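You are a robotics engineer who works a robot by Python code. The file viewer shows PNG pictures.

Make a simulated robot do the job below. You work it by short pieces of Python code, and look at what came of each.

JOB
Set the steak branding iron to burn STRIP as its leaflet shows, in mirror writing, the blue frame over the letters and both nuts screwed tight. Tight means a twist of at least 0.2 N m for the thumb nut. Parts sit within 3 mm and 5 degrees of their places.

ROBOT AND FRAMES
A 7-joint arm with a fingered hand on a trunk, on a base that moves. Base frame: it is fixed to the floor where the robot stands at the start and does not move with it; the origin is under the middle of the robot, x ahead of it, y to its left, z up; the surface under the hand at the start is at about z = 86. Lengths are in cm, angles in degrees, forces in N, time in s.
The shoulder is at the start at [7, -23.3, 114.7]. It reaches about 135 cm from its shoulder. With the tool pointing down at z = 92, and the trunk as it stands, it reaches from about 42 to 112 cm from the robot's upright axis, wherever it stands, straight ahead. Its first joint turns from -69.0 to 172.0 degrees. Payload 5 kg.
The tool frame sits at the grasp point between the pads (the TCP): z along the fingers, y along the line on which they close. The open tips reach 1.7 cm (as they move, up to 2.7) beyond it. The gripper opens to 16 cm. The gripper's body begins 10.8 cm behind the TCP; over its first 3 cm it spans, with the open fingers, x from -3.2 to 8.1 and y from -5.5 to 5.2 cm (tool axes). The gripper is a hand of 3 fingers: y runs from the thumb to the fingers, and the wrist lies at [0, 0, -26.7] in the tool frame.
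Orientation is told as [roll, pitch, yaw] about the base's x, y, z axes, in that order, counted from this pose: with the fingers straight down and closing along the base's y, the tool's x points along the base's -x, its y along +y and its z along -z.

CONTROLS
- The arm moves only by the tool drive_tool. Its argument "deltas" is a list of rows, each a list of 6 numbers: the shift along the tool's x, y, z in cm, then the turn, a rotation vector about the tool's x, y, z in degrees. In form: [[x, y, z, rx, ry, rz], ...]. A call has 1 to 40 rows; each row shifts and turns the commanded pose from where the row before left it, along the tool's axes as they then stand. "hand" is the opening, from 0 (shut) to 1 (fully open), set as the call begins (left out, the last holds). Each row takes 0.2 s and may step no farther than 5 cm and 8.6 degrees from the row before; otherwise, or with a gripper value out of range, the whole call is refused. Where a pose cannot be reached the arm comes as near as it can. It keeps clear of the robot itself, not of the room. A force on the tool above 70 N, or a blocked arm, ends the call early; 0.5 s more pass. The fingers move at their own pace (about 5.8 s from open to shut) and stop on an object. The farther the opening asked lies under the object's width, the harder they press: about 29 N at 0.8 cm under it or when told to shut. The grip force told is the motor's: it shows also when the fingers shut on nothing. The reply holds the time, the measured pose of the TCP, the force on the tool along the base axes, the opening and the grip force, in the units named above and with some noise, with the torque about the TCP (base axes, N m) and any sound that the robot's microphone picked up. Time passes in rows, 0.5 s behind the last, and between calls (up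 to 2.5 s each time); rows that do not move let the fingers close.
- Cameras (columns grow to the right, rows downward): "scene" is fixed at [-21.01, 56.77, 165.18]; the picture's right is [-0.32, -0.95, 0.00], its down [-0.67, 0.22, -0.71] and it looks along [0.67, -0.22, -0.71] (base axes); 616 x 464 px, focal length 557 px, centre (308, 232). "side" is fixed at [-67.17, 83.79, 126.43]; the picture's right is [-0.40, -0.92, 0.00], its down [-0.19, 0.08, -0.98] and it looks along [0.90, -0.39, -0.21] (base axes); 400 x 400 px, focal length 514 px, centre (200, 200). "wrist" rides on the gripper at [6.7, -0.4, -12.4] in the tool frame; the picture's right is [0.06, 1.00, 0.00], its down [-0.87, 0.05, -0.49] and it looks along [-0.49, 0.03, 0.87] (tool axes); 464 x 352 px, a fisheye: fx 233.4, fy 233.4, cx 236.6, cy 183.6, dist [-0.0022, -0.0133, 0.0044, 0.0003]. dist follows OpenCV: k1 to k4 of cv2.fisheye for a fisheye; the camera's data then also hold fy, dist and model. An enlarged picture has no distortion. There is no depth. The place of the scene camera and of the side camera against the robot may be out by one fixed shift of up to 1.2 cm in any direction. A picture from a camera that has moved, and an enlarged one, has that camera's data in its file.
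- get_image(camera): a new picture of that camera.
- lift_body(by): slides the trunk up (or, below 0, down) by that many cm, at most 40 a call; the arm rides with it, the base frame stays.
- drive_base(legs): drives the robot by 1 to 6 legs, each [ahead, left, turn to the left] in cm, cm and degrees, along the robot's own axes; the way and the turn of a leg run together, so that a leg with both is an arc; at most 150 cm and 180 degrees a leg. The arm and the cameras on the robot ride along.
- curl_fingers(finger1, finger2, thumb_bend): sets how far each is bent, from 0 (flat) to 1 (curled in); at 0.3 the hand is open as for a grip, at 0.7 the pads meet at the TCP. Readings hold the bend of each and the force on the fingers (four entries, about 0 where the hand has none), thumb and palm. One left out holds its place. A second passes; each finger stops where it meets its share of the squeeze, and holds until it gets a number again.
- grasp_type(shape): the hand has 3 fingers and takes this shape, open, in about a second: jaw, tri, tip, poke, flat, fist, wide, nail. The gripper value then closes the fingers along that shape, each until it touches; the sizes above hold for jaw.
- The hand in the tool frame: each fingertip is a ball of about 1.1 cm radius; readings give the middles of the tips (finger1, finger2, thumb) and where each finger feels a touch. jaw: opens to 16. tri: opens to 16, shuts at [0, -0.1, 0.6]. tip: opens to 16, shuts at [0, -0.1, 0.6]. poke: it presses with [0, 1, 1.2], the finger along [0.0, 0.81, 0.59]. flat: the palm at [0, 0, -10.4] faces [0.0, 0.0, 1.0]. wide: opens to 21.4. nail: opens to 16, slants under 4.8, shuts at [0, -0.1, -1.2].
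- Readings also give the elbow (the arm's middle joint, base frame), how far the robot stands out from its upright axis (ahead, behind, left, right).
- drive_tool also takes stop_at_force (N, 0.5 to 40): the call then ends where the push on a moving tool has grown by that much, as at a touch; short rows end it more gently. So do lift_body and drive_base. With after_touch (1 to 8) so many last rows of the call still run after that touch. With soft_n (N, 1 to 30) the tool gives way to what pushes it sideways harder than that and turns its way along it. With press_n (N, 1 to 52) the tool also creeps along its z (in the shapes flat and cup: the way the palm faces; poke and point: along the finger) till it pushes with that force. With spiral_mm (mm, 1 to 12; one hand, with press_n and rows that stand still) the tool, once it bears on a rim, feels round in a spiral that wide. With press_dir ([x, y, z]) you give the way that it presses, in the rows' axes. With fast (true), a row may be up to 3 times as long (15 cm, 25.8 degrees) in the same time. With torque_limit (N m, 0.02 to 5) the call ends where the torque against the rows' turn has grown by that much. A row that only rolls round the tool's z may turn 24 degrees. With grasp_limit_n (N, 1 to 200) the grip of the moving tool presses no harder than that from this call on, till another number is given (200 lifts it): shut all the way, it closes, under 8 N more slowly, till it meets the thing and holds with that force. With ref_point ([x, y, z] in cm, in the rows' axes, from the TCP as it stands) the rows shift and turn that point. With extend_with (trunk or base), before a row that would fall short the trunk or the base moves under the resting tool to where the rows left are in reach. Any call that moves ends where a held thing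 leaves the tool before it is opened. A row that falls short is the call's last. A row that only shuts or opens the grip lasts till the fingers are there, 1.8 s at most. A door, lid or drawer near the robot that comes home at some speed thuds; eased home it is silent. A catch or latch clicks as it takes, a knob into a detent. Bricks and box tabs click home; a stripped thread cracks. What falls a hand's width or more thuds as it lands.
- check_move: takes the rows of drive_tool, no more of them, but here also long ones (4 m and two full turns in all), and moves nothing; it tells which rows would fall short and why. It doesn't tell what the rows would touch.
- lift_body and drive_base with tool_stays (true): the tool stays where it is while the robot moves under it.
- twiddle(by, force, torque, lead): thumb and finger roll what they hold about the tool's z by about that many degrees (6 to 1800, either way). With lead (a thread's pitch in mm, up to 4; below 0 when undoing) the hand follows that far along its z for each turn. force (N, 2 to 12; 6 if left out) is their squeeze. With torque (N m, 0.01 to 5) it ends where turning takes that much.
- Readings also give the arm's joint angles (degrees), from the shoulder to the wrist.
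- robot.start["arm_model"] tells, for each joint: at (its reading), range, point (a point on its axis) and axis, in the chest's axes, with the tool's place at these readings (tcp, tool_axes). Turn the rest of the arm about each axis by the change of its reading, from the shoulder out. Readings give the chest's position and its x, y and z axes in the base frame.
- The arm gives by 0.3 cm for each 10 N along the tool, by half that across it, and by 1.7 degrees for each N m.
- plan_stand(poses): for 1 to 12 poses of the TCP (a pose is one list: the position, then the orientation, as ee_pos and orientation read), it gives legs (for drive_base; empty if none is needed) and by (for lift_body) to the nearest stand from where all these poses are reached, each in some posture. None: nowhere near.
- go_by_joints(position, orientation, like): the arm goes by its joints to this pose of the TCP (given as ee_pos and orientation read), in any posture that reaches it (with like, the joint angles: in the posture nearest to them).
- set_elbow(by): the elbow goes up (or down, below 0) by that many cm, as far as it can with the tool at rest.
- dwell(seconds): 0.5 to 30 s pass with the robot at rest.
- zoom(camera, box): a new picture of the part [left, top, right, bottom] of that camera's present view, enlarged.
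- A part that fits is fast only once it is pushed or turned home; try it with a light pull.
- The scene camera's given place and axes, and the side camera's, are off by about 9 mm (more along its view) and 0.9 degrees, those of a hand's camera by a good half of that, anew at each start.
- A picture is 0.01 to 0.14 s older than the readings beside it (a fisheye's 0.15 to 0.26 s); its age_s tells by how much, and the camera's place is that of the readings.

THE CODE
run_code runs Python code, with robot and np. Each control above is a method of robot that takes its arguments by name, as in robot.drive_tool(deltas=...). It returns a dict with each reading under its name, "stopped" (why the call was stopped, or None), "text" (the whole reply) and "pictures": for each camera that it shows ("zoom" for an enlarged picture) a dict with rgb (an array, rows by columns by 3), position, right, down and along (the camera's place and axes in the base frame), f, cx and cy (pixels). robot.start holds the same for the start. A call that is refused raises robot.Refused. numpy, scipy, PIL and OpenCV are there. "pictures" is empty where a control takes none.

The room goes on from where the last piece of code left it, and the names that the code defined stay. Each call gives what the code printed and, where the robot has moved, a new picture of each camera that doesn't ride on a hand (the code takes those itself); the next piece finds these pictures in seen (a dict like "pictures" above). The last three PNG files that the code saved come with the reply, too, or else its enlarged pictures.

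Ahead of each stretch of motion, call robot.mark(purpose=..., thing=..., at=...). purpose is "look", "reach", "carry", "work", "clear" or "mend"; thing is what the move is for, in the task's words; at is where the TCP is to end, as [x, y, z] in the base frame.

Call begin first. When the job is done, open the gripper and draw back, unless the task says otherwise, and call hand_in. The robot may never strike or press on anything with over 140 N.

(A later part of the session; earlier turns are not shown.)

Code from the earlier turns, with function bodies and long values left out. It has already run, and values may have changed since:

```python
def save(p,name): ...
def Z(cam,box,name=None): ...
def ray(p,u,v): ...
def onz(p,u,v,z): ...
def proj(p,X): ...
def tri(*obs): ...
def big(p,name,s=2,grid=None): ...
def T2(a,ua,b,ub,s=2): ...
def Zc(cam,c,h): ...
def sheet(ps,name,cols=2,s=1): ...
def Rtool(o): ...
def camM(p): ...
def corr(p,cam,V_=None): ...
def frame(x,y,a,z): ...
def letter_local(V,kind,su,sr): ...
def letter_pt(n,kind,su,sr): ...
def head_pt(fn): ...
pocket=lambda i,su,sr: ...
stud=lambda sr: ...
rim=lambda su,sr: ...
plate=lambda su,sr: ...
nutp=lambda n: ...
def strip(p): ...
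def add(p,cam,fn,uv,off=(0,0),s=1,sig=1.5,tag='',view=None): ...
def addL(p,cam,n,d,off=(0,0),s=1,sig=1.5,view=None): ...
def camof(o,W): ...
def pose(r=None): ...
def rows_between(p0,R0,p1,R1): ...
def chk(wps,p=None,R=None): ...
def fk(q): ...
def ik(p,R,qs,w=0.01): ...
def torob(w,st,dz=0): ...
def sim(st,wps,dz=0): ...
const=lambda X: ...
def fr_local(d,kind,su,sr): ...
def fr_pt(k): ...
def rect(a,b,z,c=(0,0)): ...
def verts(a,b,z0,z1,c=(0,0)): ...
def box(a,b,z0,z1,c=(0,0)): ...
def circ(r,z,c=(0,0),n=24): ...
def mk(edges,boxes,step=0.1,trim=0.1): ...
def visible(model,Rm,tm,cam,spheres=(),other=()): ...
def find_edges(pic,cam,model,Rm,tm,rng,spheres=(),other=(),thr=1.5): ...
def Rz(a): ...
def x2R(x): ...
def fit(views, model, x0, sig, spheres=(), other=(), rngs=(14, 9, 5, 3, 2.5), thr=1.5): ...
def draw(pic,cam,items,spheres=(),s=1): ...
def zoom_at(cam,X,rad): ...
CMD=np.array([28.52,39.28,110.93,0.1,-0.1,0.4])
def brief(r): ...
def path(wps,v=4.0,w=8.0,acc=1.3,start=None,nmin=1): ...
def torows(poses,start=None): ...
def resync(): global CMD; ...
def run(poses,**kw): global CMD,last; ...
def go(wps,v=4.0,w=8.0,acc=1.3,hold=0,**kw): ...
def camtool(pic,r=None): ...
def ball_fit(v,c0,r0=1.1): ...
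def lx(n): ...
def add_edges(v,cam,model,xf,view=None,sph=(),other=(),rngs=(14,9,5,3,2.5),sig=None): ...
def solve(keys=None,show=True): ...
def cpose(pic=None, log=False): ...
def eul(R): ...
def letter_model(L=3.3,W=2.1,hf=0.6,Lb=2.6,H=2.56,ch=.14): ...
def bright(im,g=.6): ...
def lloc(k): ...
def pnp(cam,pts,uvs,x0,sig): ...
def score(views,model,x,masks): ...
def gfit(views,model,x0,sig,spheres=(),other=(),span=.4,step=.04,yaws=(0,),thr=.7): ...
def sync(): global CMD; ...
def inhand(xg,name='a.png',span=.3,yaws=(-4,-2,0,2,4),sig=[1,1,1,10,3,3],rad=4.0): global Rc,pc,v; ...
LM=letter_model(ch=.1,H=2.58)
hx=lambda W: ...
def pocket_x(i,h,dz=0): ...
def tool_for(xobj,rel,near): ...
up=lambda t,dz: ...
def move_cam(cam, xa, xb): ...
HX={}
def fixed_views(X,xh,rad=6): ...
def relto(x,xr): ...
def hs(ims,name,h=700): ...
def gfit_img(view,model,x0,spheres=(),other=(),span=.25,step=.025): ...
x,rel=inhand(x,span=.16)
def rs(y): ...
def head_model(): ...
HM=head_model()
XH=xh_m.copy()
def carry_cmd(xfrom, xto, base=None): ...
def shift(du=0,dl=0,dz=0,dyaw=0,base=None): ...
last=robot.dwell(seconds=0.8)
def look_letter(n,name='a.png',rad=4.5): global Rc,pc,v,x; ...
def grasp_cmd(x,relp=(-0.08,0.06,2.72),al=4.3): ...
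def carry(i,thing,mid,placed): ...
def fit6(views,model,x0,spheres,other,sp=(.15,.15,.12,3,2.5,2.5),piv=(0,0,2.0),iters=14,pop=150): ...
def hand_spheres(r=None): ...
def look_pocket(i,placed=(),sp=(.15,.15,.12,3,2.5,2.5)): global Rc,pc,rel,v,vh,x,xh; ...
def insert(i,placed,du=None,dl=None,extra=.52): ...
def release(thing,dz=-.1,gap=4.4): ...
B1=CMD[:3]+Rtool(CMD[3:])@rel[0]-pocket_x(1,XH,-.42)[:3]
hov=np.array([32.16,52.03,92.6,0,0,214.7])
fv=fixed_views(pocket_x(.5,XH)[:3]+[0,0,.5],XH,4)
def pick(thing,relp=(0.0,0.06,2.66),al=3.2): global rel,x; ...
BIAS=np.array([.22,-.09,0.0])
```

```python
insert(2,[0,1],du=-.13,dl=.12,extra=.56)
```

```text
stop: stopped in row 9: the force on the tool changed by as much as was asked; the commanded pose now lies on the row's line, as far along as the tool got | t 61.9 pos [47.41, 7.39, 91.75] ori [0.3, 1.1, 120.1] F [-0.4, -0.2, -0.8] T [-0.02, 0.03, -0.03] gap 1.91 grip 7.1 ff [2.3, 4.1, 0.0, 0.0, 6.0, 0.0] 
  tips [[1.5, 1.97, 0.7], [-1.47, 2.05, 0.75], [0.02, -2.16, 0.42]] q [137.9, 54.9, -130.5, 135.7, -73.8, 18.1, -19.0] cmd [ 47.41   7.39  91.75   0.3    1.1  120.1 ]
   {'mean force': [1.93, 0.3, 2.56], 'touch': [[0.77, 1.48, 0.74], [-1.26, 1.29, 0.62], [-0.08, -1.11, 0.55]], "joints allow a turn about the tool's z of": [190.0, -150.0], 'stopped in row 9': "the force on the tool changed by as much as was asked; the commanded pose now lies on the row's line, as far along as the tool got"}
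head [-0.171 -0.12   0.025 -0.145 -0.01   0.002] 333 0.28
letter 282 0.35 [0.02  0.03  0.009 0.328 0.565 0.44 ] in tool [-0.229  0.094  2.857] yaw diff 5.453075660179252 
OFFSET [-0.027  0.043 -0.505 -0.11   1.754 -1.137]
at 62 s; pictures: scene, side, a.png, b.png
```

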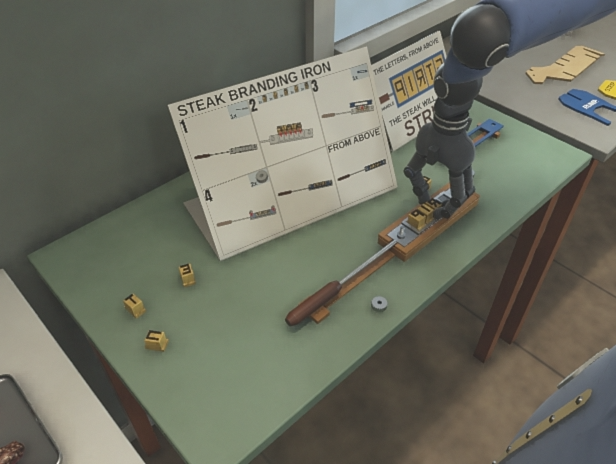

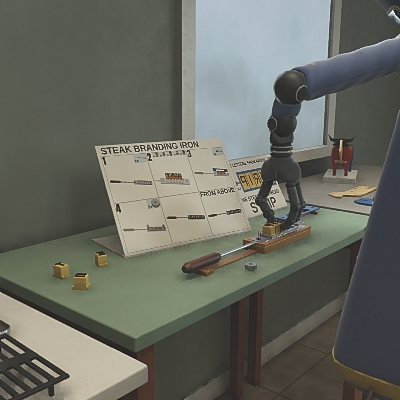

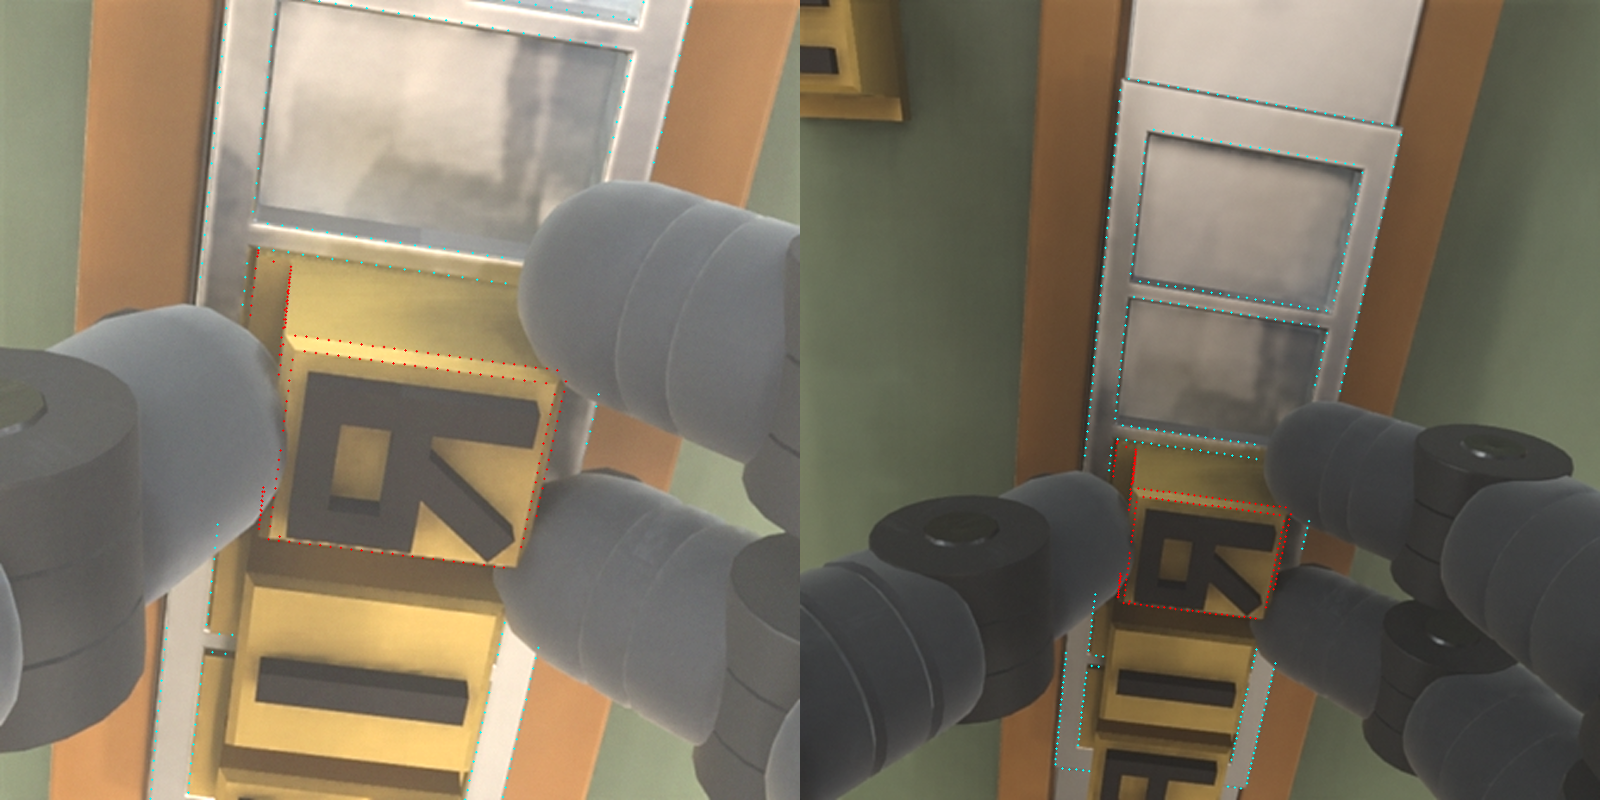

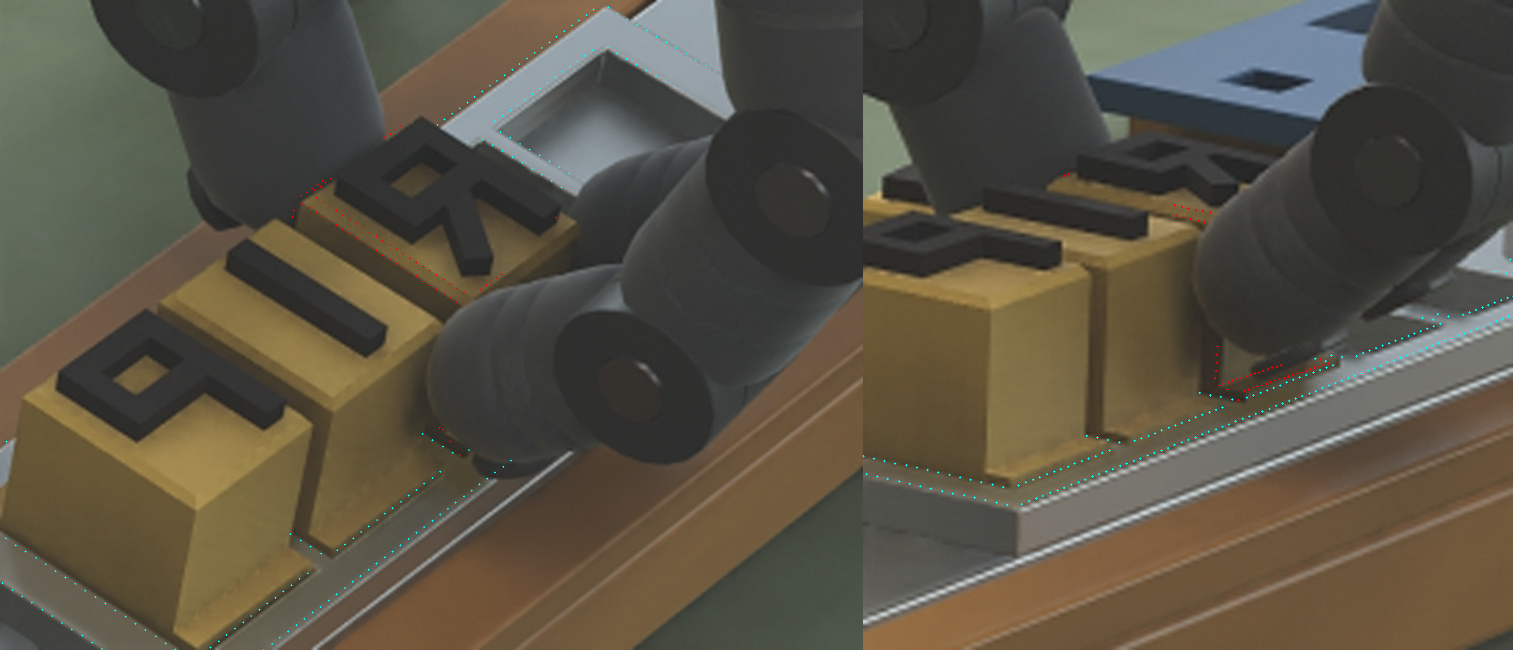

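```python
release('letter R',dz=0)
robot.mark(purpose='reach',thing='letter T',at=[43.9,66.8,88.8])
hov=np.array([43.93,66.81,92.6,0,0,122.7])
go([up(CMD,3.2),up(CMD,5.0)+[-2.2,6,0,0,-.5,0],[41,42,96.5,0,0,122],hov+[-.7,-4.5,2.3,0,0,0],hov],acc=1.0,hold=3)
look_letter('T')
def refit_fixed(placed):
    ims=[]
    for n in('scene','side'):
        f=zoom_at(n,XH[:3]+[0,0,.5],7.5);h=HX[n]
        oth=[(LM,x2R(h),pocket_x(j,h,-.5)[:3]) for j in placed]
        print(n,'shift in picture',gfit_img(f,HM,h,(),oth));h2,info=fit([f],HM,h,[.2,.2,.003,.5,.01,.01],(),oth,rngs=(4,3,2.5,2));print(relto(h2,h),info['n'],info['med'])
        HN[n]=h2;ims.append(draw(*f,[(HM,h2)]+[(LM,pocket_x(j,h2,-.5)) for j in placed],(),2))
    hs(ims,'b.png',700)
HN={};refit_fixed([0,1,2])
```

```text
stop: None | t 63.2 pos [47.36, 7.4, 91.71] ori [0.3, 1.1, 120.1] F [0.5, -1.1, -0.7] T [0.0, 0.01, -0.02] gap 4.35 grip 0.1 ff [0.0, 0.1, 0.0, 0.1, 0.0, 0.0] 
  tips [[1.55, 3.29, 0.68], [-1.52, 3.29, 0.67], [0.06, -3.38, 0.52]] q [137.9, 54.9, -130.5, 135.8, -73.8, 18.0, -18.9] cmd [ 47.41   7.39  91.75   0.3    1.1  120.1 ]
   {'mean force': [0.13, -0.11, 0.03], "joints allow a turn about the tool's z of": [190.0, -150.0]}
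stop: None | t 67.9 pos [43.83, 66.98, 92.46] ori [-0.1, 0.1, 122.4] F [0.0, -0.6, 0.2] T [-0.01, 0.01, 0.0] gap 4.34 grip 0.1 ff [0.1, 0.1, 0.0, 0.0, 0.0, 0.0] 
  tips [[1.55, 3.29, 0.68], [-1.52, 3.29, 0.67], [0.06, -3.38, 0.52]] q [120.1, -5.0, -118.4, 81.5, -63.5, 33.7, -8.2] cmd [ 43.93  66.81  92.6    0.     0.   122.7 ]
   {'mean force': [-0.15, 0.29, -0.15], "joints allow a turn about the tool's z of": [190.0, -150.0]}
T [43.804 66.786 86.197 29.822  0.072  0.012] map diff [-0.13  -0.023  0.018 -0.09   0.072  0.012] 269 0.25 in tool [0.016 0.121 6.397] tool [43.88  66.868 92.594] [ -0.117   0.111 122.474]
scene shift in picture [0.05 0.05]
[-0.064  0.03  -0.    -0.196  0.001 -0.   ] 365 0.65
side shift in picture [0.1   0.075]
[-0.075  0.078 -0.    -0.24   0.    -0.   ] 269 0.39
at 68 s; pictures: scene, side, a.png, b.png
```

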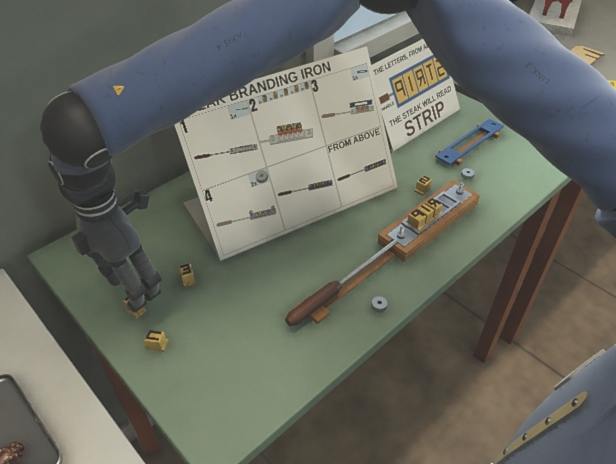

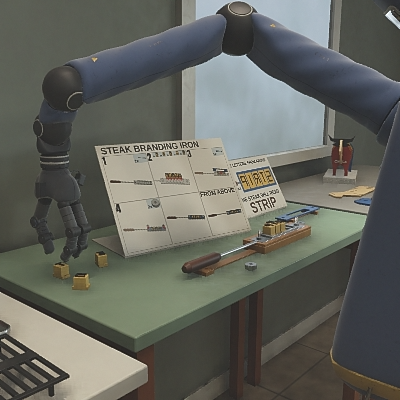

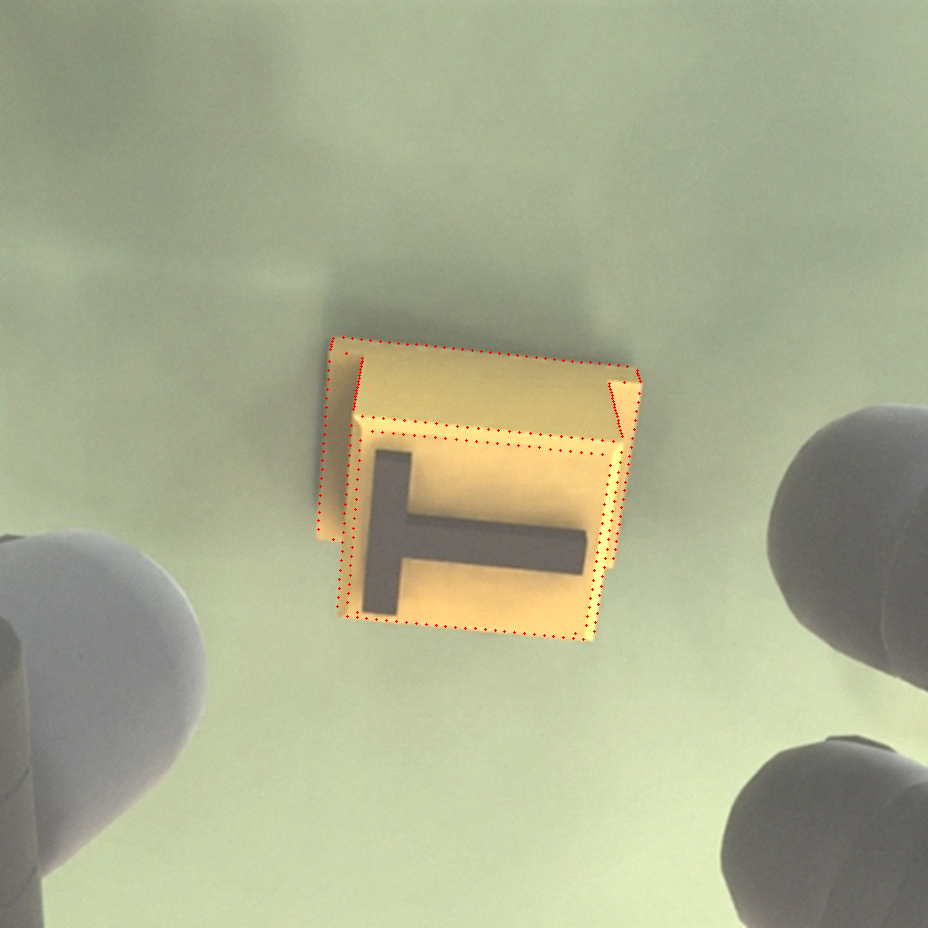

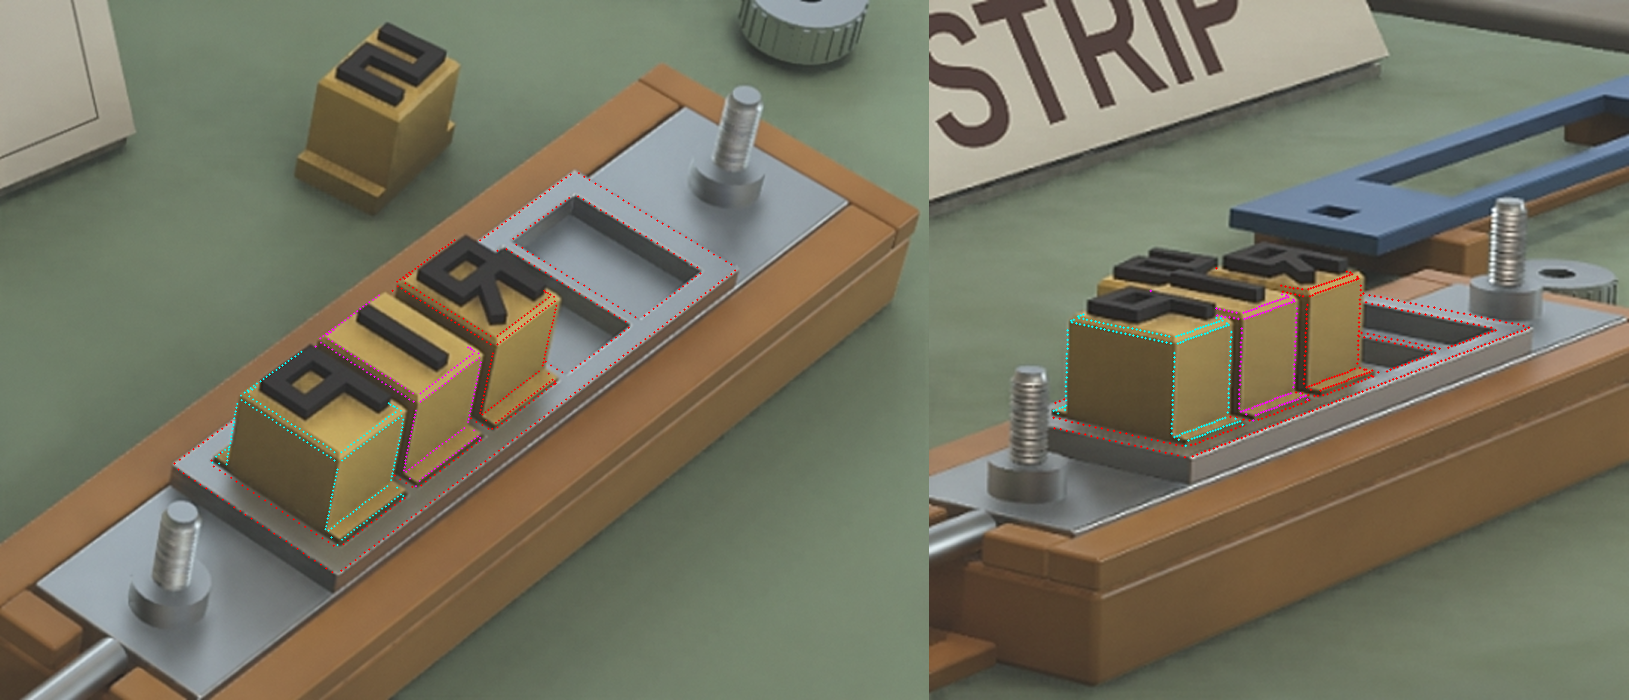

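```python
dH=np.r_[Rz(25)@[-.066,.035,0],-.2,0,0]
for n in HX: HX[n]=HX[n]+dH
XH=XH+dH
pick('letter T',relp=(0.03,0.06,2.72),al=3.0)
```

```text
stop: None | t 69.2 pos [43.83, 66.88, 88.92] ori [0.0, 0.1, 123.0] F [0.5, -0.2, 0.4] T [-0.02, -0.01, 0.0] gap 4.34 grip 0.0 ff [0.0, 0.0, 0.0, 0.0, 0.0, 0.0] 
  tips [[1.55, 3.29, 0.68], [-1.52, 3.29, 0.67], [0.06, -3.38, 0.52]] q [117.7, -5.0, -119.0, 82.1, -62.4, 31.2, -7.9] cmd [ 43.89  66.79  88.92   0.12  -0.11 123.05]
   {"joints allow a turn about the tool's z of": [190.0, -150.0]}
stop: None | t 71.8 pos [43.87, 66.91, 88.91] ori [0.0, 0.1, 122.9] F [0.1, -0.5, 0.2] T [-0.01, 0.0, 0.02] gap 2.1 grip 6.3 ff [2.6, 3.6, 0.1, 0.1, 6.2, 0.0] 
  tips [[1.5, 2.1, 0.6], [-1.56, 1.95, 0.71], [0.04, -2.28, 0.55]] q [117.6, -5.0, -119.0, 82.0, -62.4, 31.2, -8.0] cmd [ 43.89  66.79  88.92   0.12  -0.11 123.05]
   {'mean force': [0.14, 0.3, -0.06], 'touch': [[0.95, 1.34, 0.62], [-1.13, 1.25, 0.77], [-0.07, -1.27, 0.44]], "joints allow a turn about the tool's z of": [190.0, -150.0]}
tool [43.829 66.854 88.875] [ -0.005   0.128 123.044] 
letter [43.794 66.83  86.03  29.454  0.451 -0.316] 171 0.12 [0.019 0.025 0.063 0.456 0.367 0.478] in tool [-0.005  0.043  2.844] yaw diff 3.589691198912618
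at 72 s; pictures: scene, side, a.png
```

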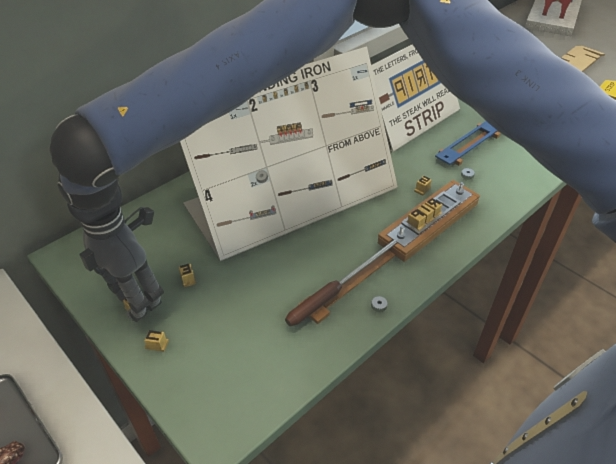

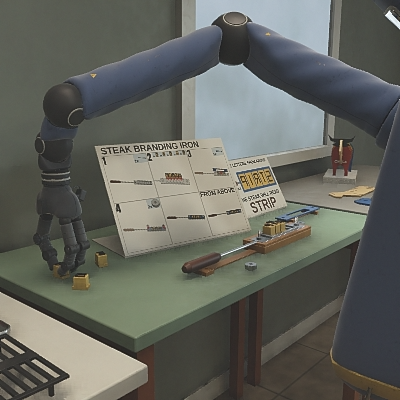

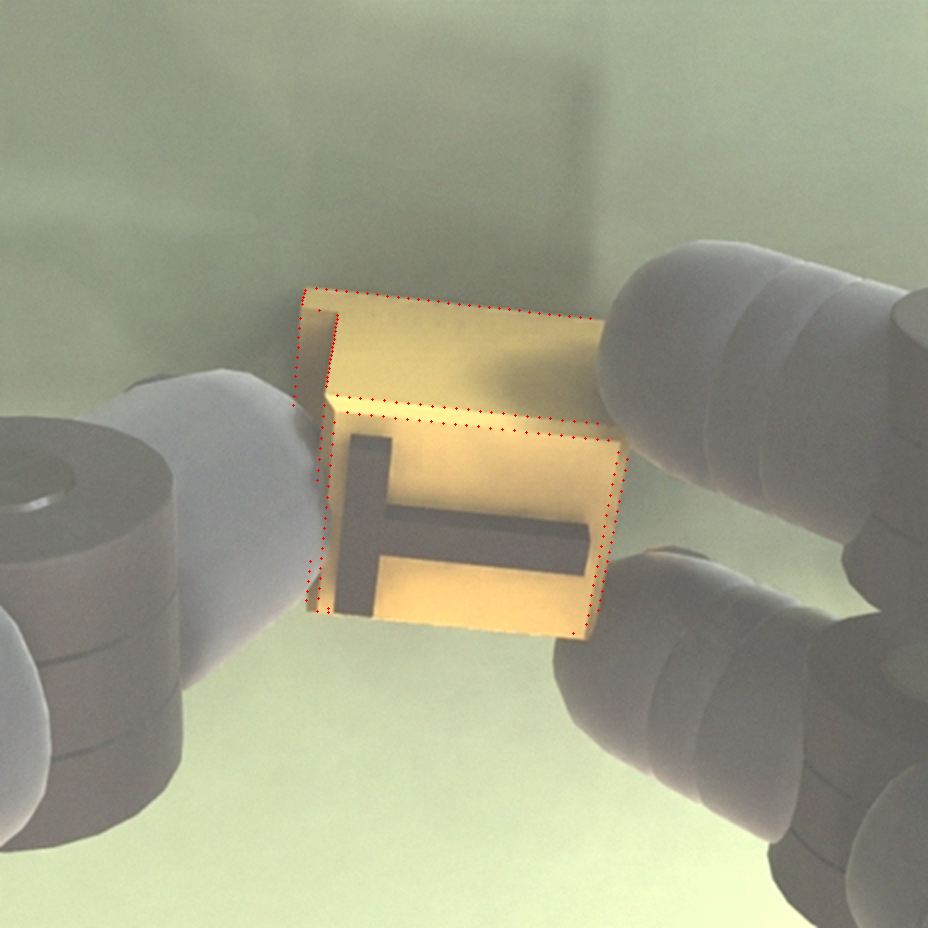

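```python
BIAS=np.array([.14,-.10,-.1])
carry(3,'letter T',[[43,60,96,0,0,122],[41.5,42,97.3,0,0,121],[44,18,97.3,0,0,120]],[0,1,2])
```

```text
flip 0
26 every row is in reach
stop: None | t 77.1 pos [48.62, 5.24, 92.9] ori [0.3, 0.4, 118.5] F [-0.2, -0.3, -0.1] T [0.01, 0.04, 0.0] gap 2.08 grip 6.8 ff [2.7, 4.8, 0.0, 0.1, 6.1, 0.0] 
  tips [[1.5, 2.1, 0.6], [-1.56, 1.95, 0.71], [0.04, -2.28, 0.55]] q [139.4, 58.2, -130.8, 134.6, -76.3, 19.2, -21.6] cmd [ 48.56   5.25  92.84   0.51   0.33 118.33]
   {'mean force': [-0.06, -0.87, -0.34], 'touch': [[0.97, 1.29, 0.63], [-1.29, 1.25, 0.83], [-0.06, -1.32, 0.5]], "joints allow a turn about the tool's z of": [190.0, -150.0]}
head [ 0.015 -0.212  0.061  0.058 -0.009  0.005] 264 0.43
letter 365 0.32 [0.012 0.011 0.007 0.287 0.239 0.299] in tool [0.007 0.034 2.849] yaw diff 3.6547205606581343 
OFFSET [ 0.219 -0.118  0.596  0.204 -0.311 -0.439]
at 77 s; pictures: scene, side, a.png, b.png
```

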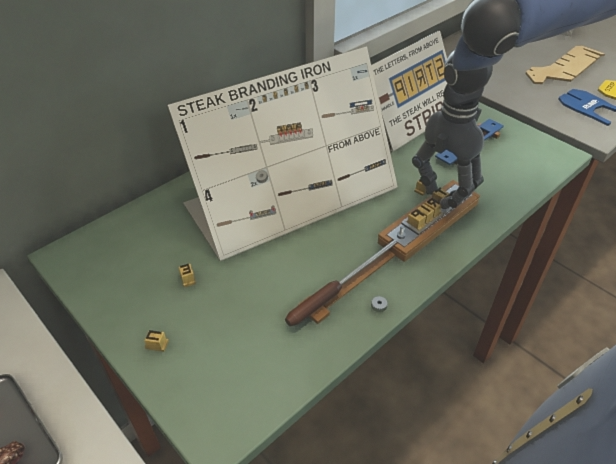

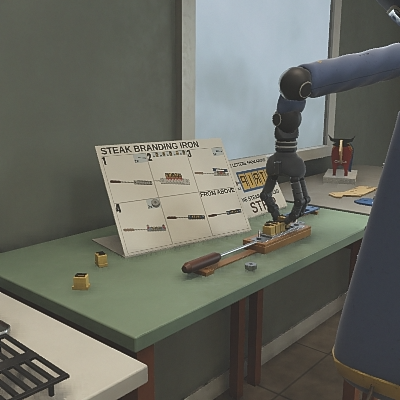

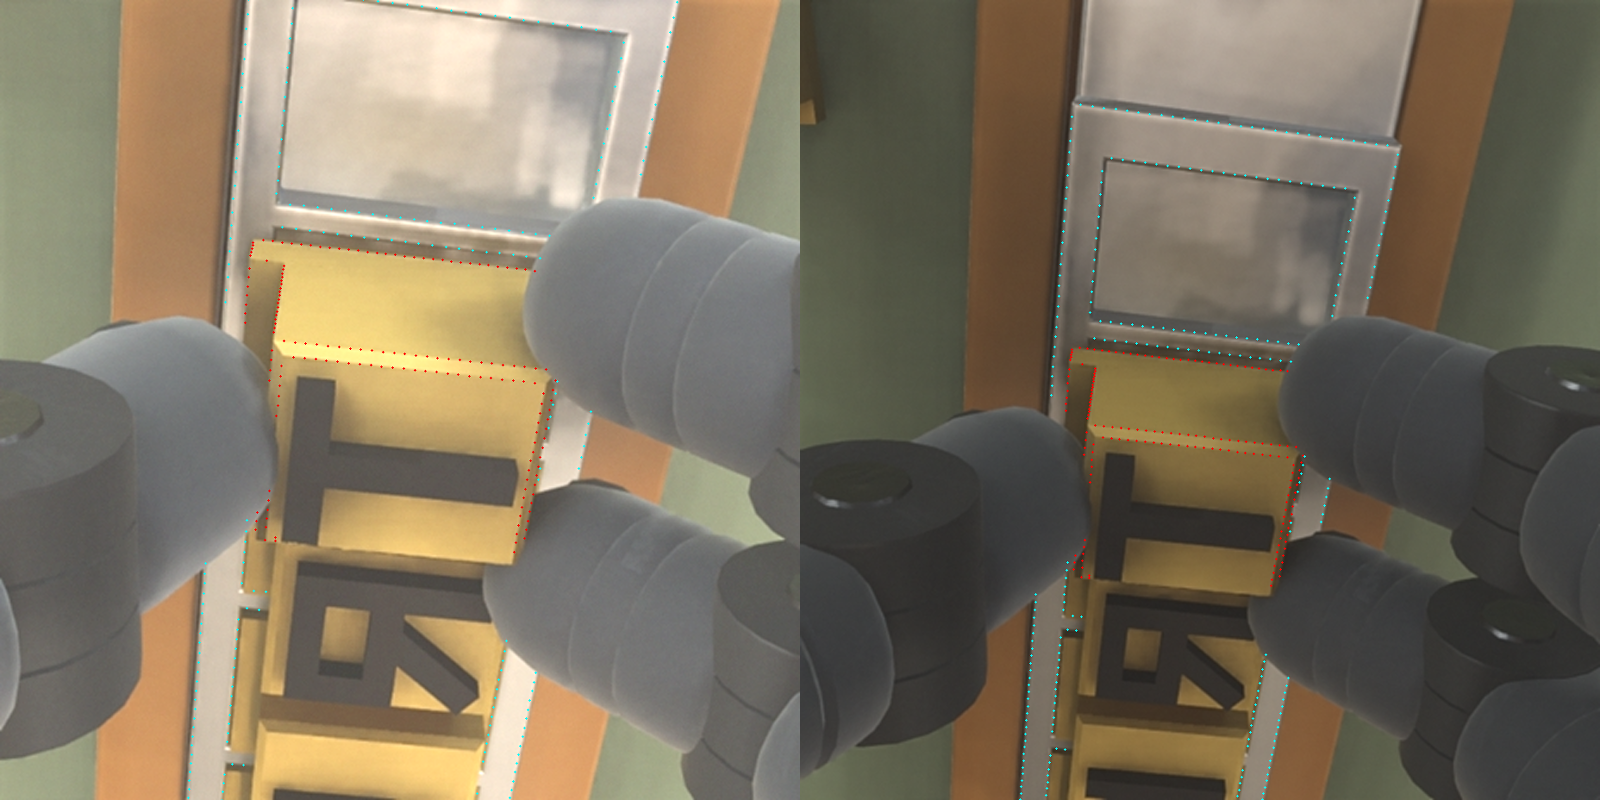

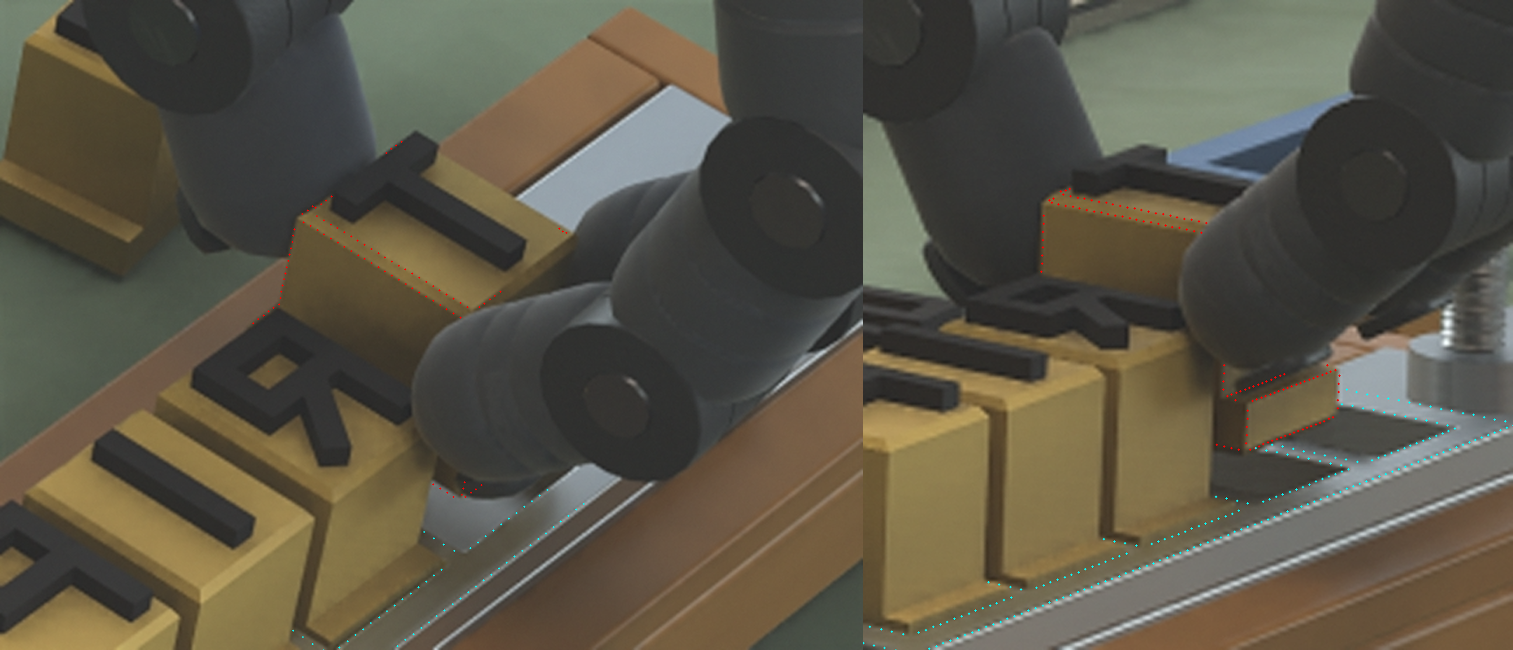

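```python
insert(3,[0,1,2],du=-.2,dl=.07,extra=.5)
```

```text
stop: None | t 79.1 pos [48.47, 5.31, 91.8] ori [0.4, 0.3, 118.1] F [-0.5, -0.3, -1.4] T [-0.02, -0.02, 0.06] gap 2.07 grip 7.4 ff [2.9, 4.0, 0.1, 0.0, 6.5, 0.0] 
  tips [[1.5, 2.1, 0.6], [-1.56, 1.95, 0.71], [0.04, -2.28, 0.55]] q [138.4, 58.4, -130.9, 134.9, -75.8, 18.1, -20.8] cmd [ 48.35   5.23  91.74   0.51   0.33 118.17]
   {'mean force': [-0.31, -0.05, -0.9], 'touch': [[1.01, 1.38, 0.55], [-1.3, 1.21, 0.66], [-0.1, -1.37, 0.46]], "joints allow a turn about the tool's z of": [190.0, -150.0]}
head [ 0.027 -0.268  0.013  0.228 -0.002  0.002] 276 0.18
letter 286 0.36 [0.015 0.013 0.009 0.358 0.29  0.368] in tool [-0.085  0.016  2.798] yaw diff 3.4472237434929554 
OFFSET [-0.029  0.115 -0.468 -0.285  1.95  -1.017]
at 79 s; pictures: scene, side, a.png, b.png
```

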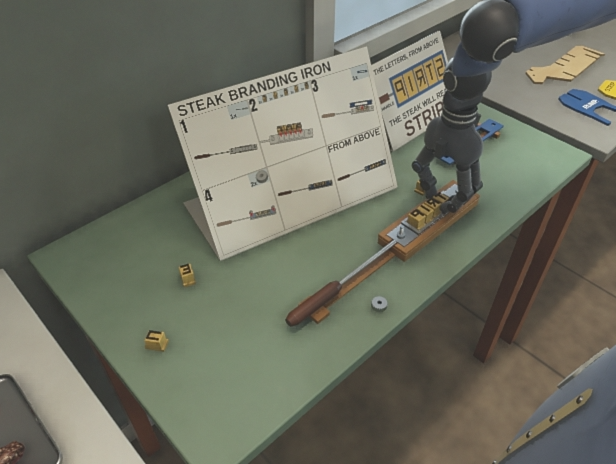

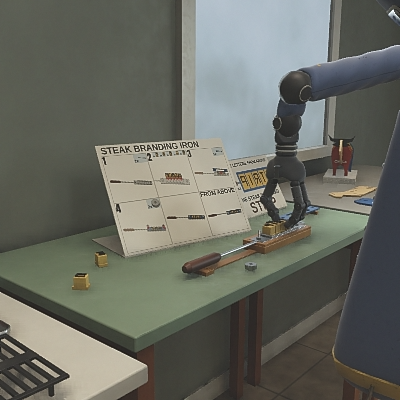

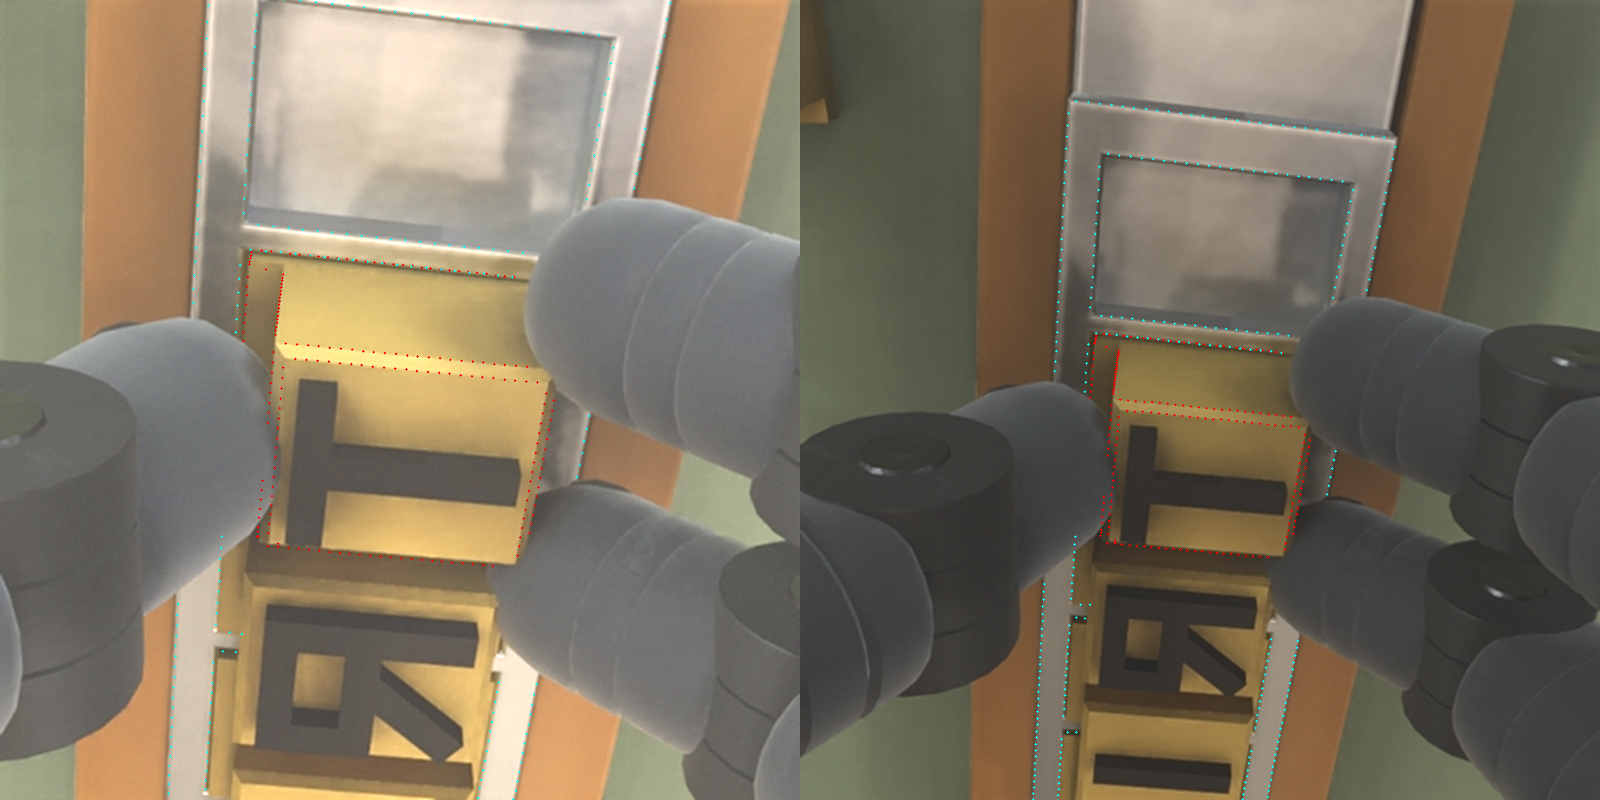

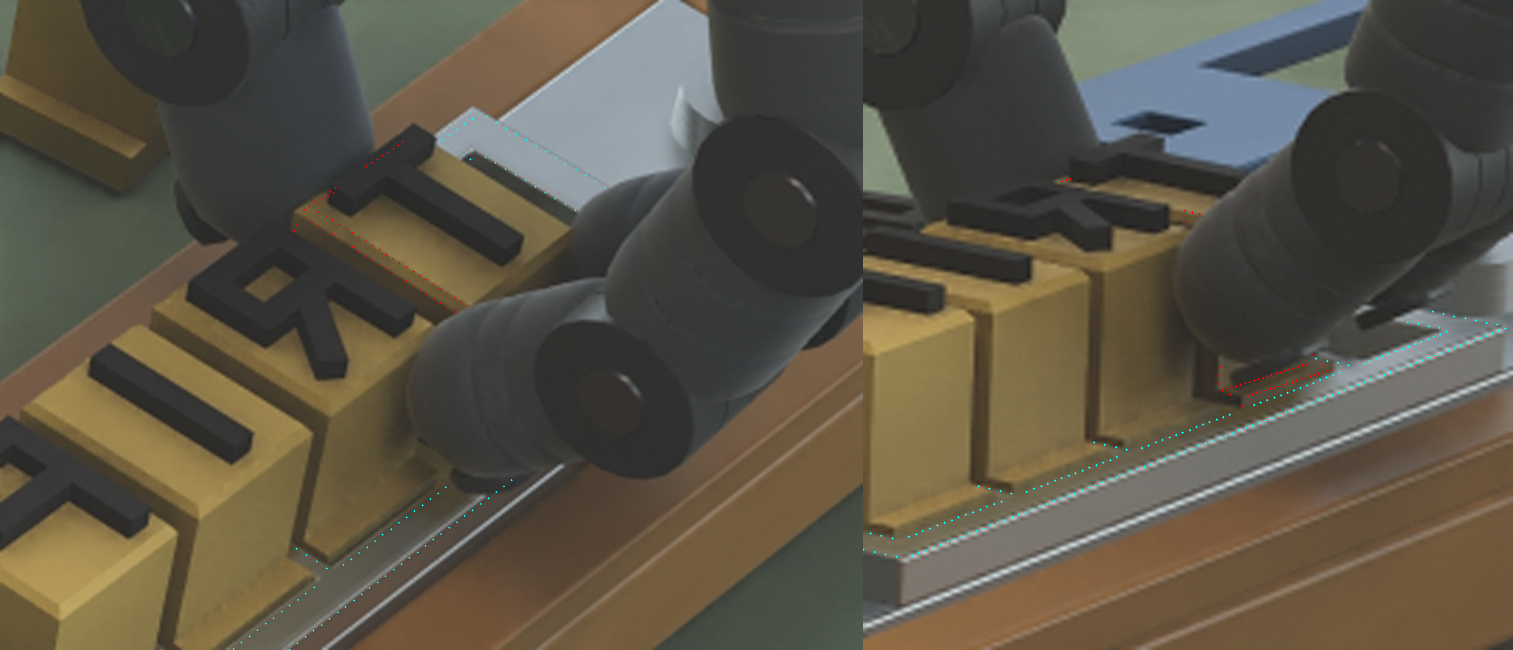

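```python
release('letter T',dz=-.05)
robot.mark(purpose='reach',thing='letter S',at=[57.1,4.3,88.8])
hov=np.array([57.15,4.3,92.6,0,0,35.0])
go([up(CMD,2.8),up(CMD,4.0)+[2.2,-.2,0,-.3,-.2,-20],hov+[-.8,0,1.6,0,0,8],hov],acc=1.2,hold=3)
look_letter('S')
```

```text
stop: None | t 80.5 pos [48.51, 5.29, 91.76] ori [0.4, 0.3, 118.0] F [0.0, 0.7, -0.7] T [0.0, 0.03, 0.01] gap 4.38 grip 0.0 ff [0.0, 0.0, 0.1, 0.0, 0.0, 0.0] 
  tips [[1.55, 3.21, 0.62], [-1.55, 3.17, 0.62], [0.01, -3.43, 0.53]] q [138.3, 58.4, -130.9, 134.9, -75.8, 18.0, -20.8] cmd [ 48.35   5.23  91.69   0.51   0.33 118.17]
   {"joints allow a turn about the tool's z of": [190.0, -150.0]}
stop: None | t 84.2 pos [57.27, 4.33, 92.67] ori [-0.3, 0.0, 35.0] F [0.0, 1.0, 0.1] T [0.02, -0.02, 0.01] gap 4.38 grip 0.1 ff [0.0, 0.0, 0.1, 0.1, 0.0, 0.1] 
  tips [[1.55, 3.21, 0.62], [-1.55, 3.3, 0.57], [0.01, -3.43, 0.53]] q [136.5, 58.7, -131.3, 123.4, -78.2, 18.2, 50.6] cmd [57.15  4.3  92.6   0.    0.   35.  ]
   {'mean force': [0.28, 0.03, -0.15], "joints allow a turn about the tool's z of": [120.0, -220.0]}
S [ 57.172   4.258  86.14  -58.755   0.028  -0.085] map diff [ 0.083 -0.152 -0.039 -0.517  0.028 -0.085] 269 0.34 in tool [ 0.149 -0.025  6.44 ] tool [57.258  4.385 92.58 ] [-0.274 -0.053 35.01 ]
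at 84 s; pictures: scene, side, a.png
```

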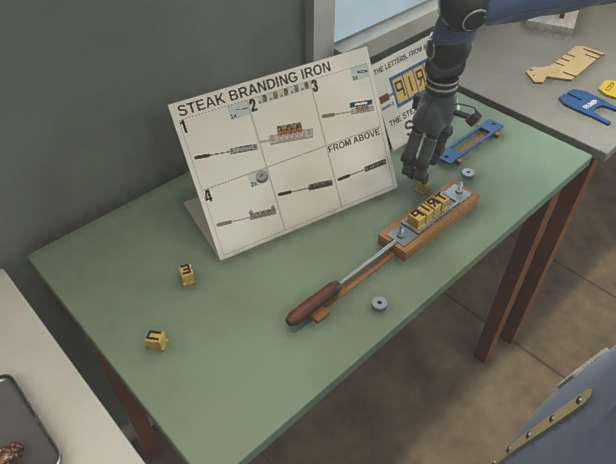

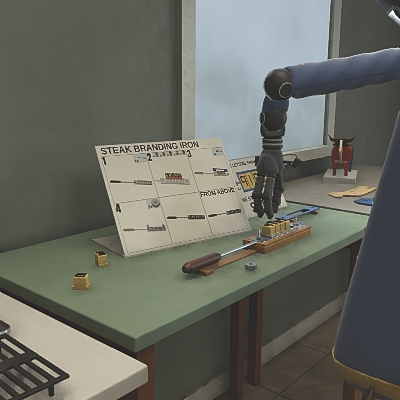

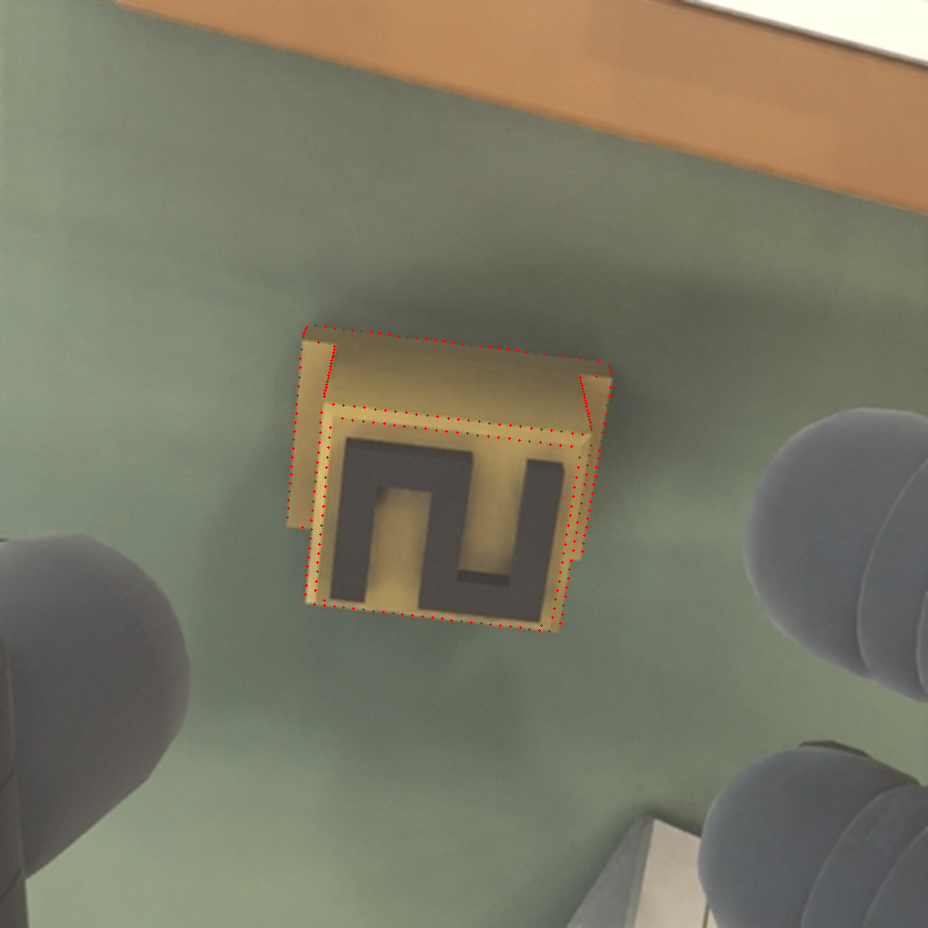

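```python
refit_fixed([0,1,2,3])
big(robot.get_image(camera='wrist')['pictures']['wrist'],'c.png',2)
pick('letter S',relp=(-0.02,0.06,2.72),al=3.5)
```

```text
scene shift in picture [-0.025 -0.025]
[ 0.034 -0.009 -0.     0.231  0.    -0.   ] 295 0.52
side shift in picture [-0.075 -0.   ]
[0.104 0.023 0.    0.068 0.    0.   ] 188 0.3
stop: None | t 85.8 pos [57.14, 4.14, 88.94] ori [0.1, -0.1, 34.8] F [0.6, 0.5, -1.0] T [-0.02, -0.02, -0.01] gap 4.38 grip 0.2 ff [0.0, 0.0, 0.1, 0.0, 0.1, 0.0] 
  tips [[1.55, 3.21, 0.62], [-1.55, 3.3, 0.57], [0.01, -3.43, 0.53]] q [134.0, 59.3, -132.9, 124.0, -75.5, 15.1, 51.2] cmd [57.08  4.11 88.88  0.27  0.05 34.73]
   {"joints allow a turn about the tool's z of": [120.0, -220.0]}
stop: None | t 88.7 pos [57.15, 4.15, 88.91] ori [0.2, -0.1, 34.8] F [0.6, -1.1, -0.9] T [0.0, -0.01, -0.01] gap 2.03 grip 6.9 ff [3.2, 3.5, 0.1, 0.0, 6.6, 0.0] 
  tips [[1.45, 2.17, 0.68], [-1.56, 2.13, 0.62], [0.0, -2.28, 0.55]] q [134.0, 59.3, -132.9, 124.0, -75.5, 15.0, 51.2] cmd [57.08  4.11 88.88  0.27  0.05 34.73]
   {'mean force': [-0.18, -0.02, 0.14], 'touch': [[0.94, 1.59, 0.65], [-1.19, 1.29, 0.63], [-0.07, -1.22, 0.48]], "joints allow a turn about the tool's z of": [120.0, -220.0]}
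tool [57.217  4.076 88.87 ] [ 0.123 -0.095 34.82 ] 
letter [ 57.223   4.293  85.983 -59.458  -0.223  -0.485] 171 0.13 [0.026 0.02  0.065 0.443 0.5   0.375] in tool [-0.125  0.169  2.887] yaw diff 4.278010665811479
at 89 s; pictures: scene, side, b.png, c.png, a.png
```

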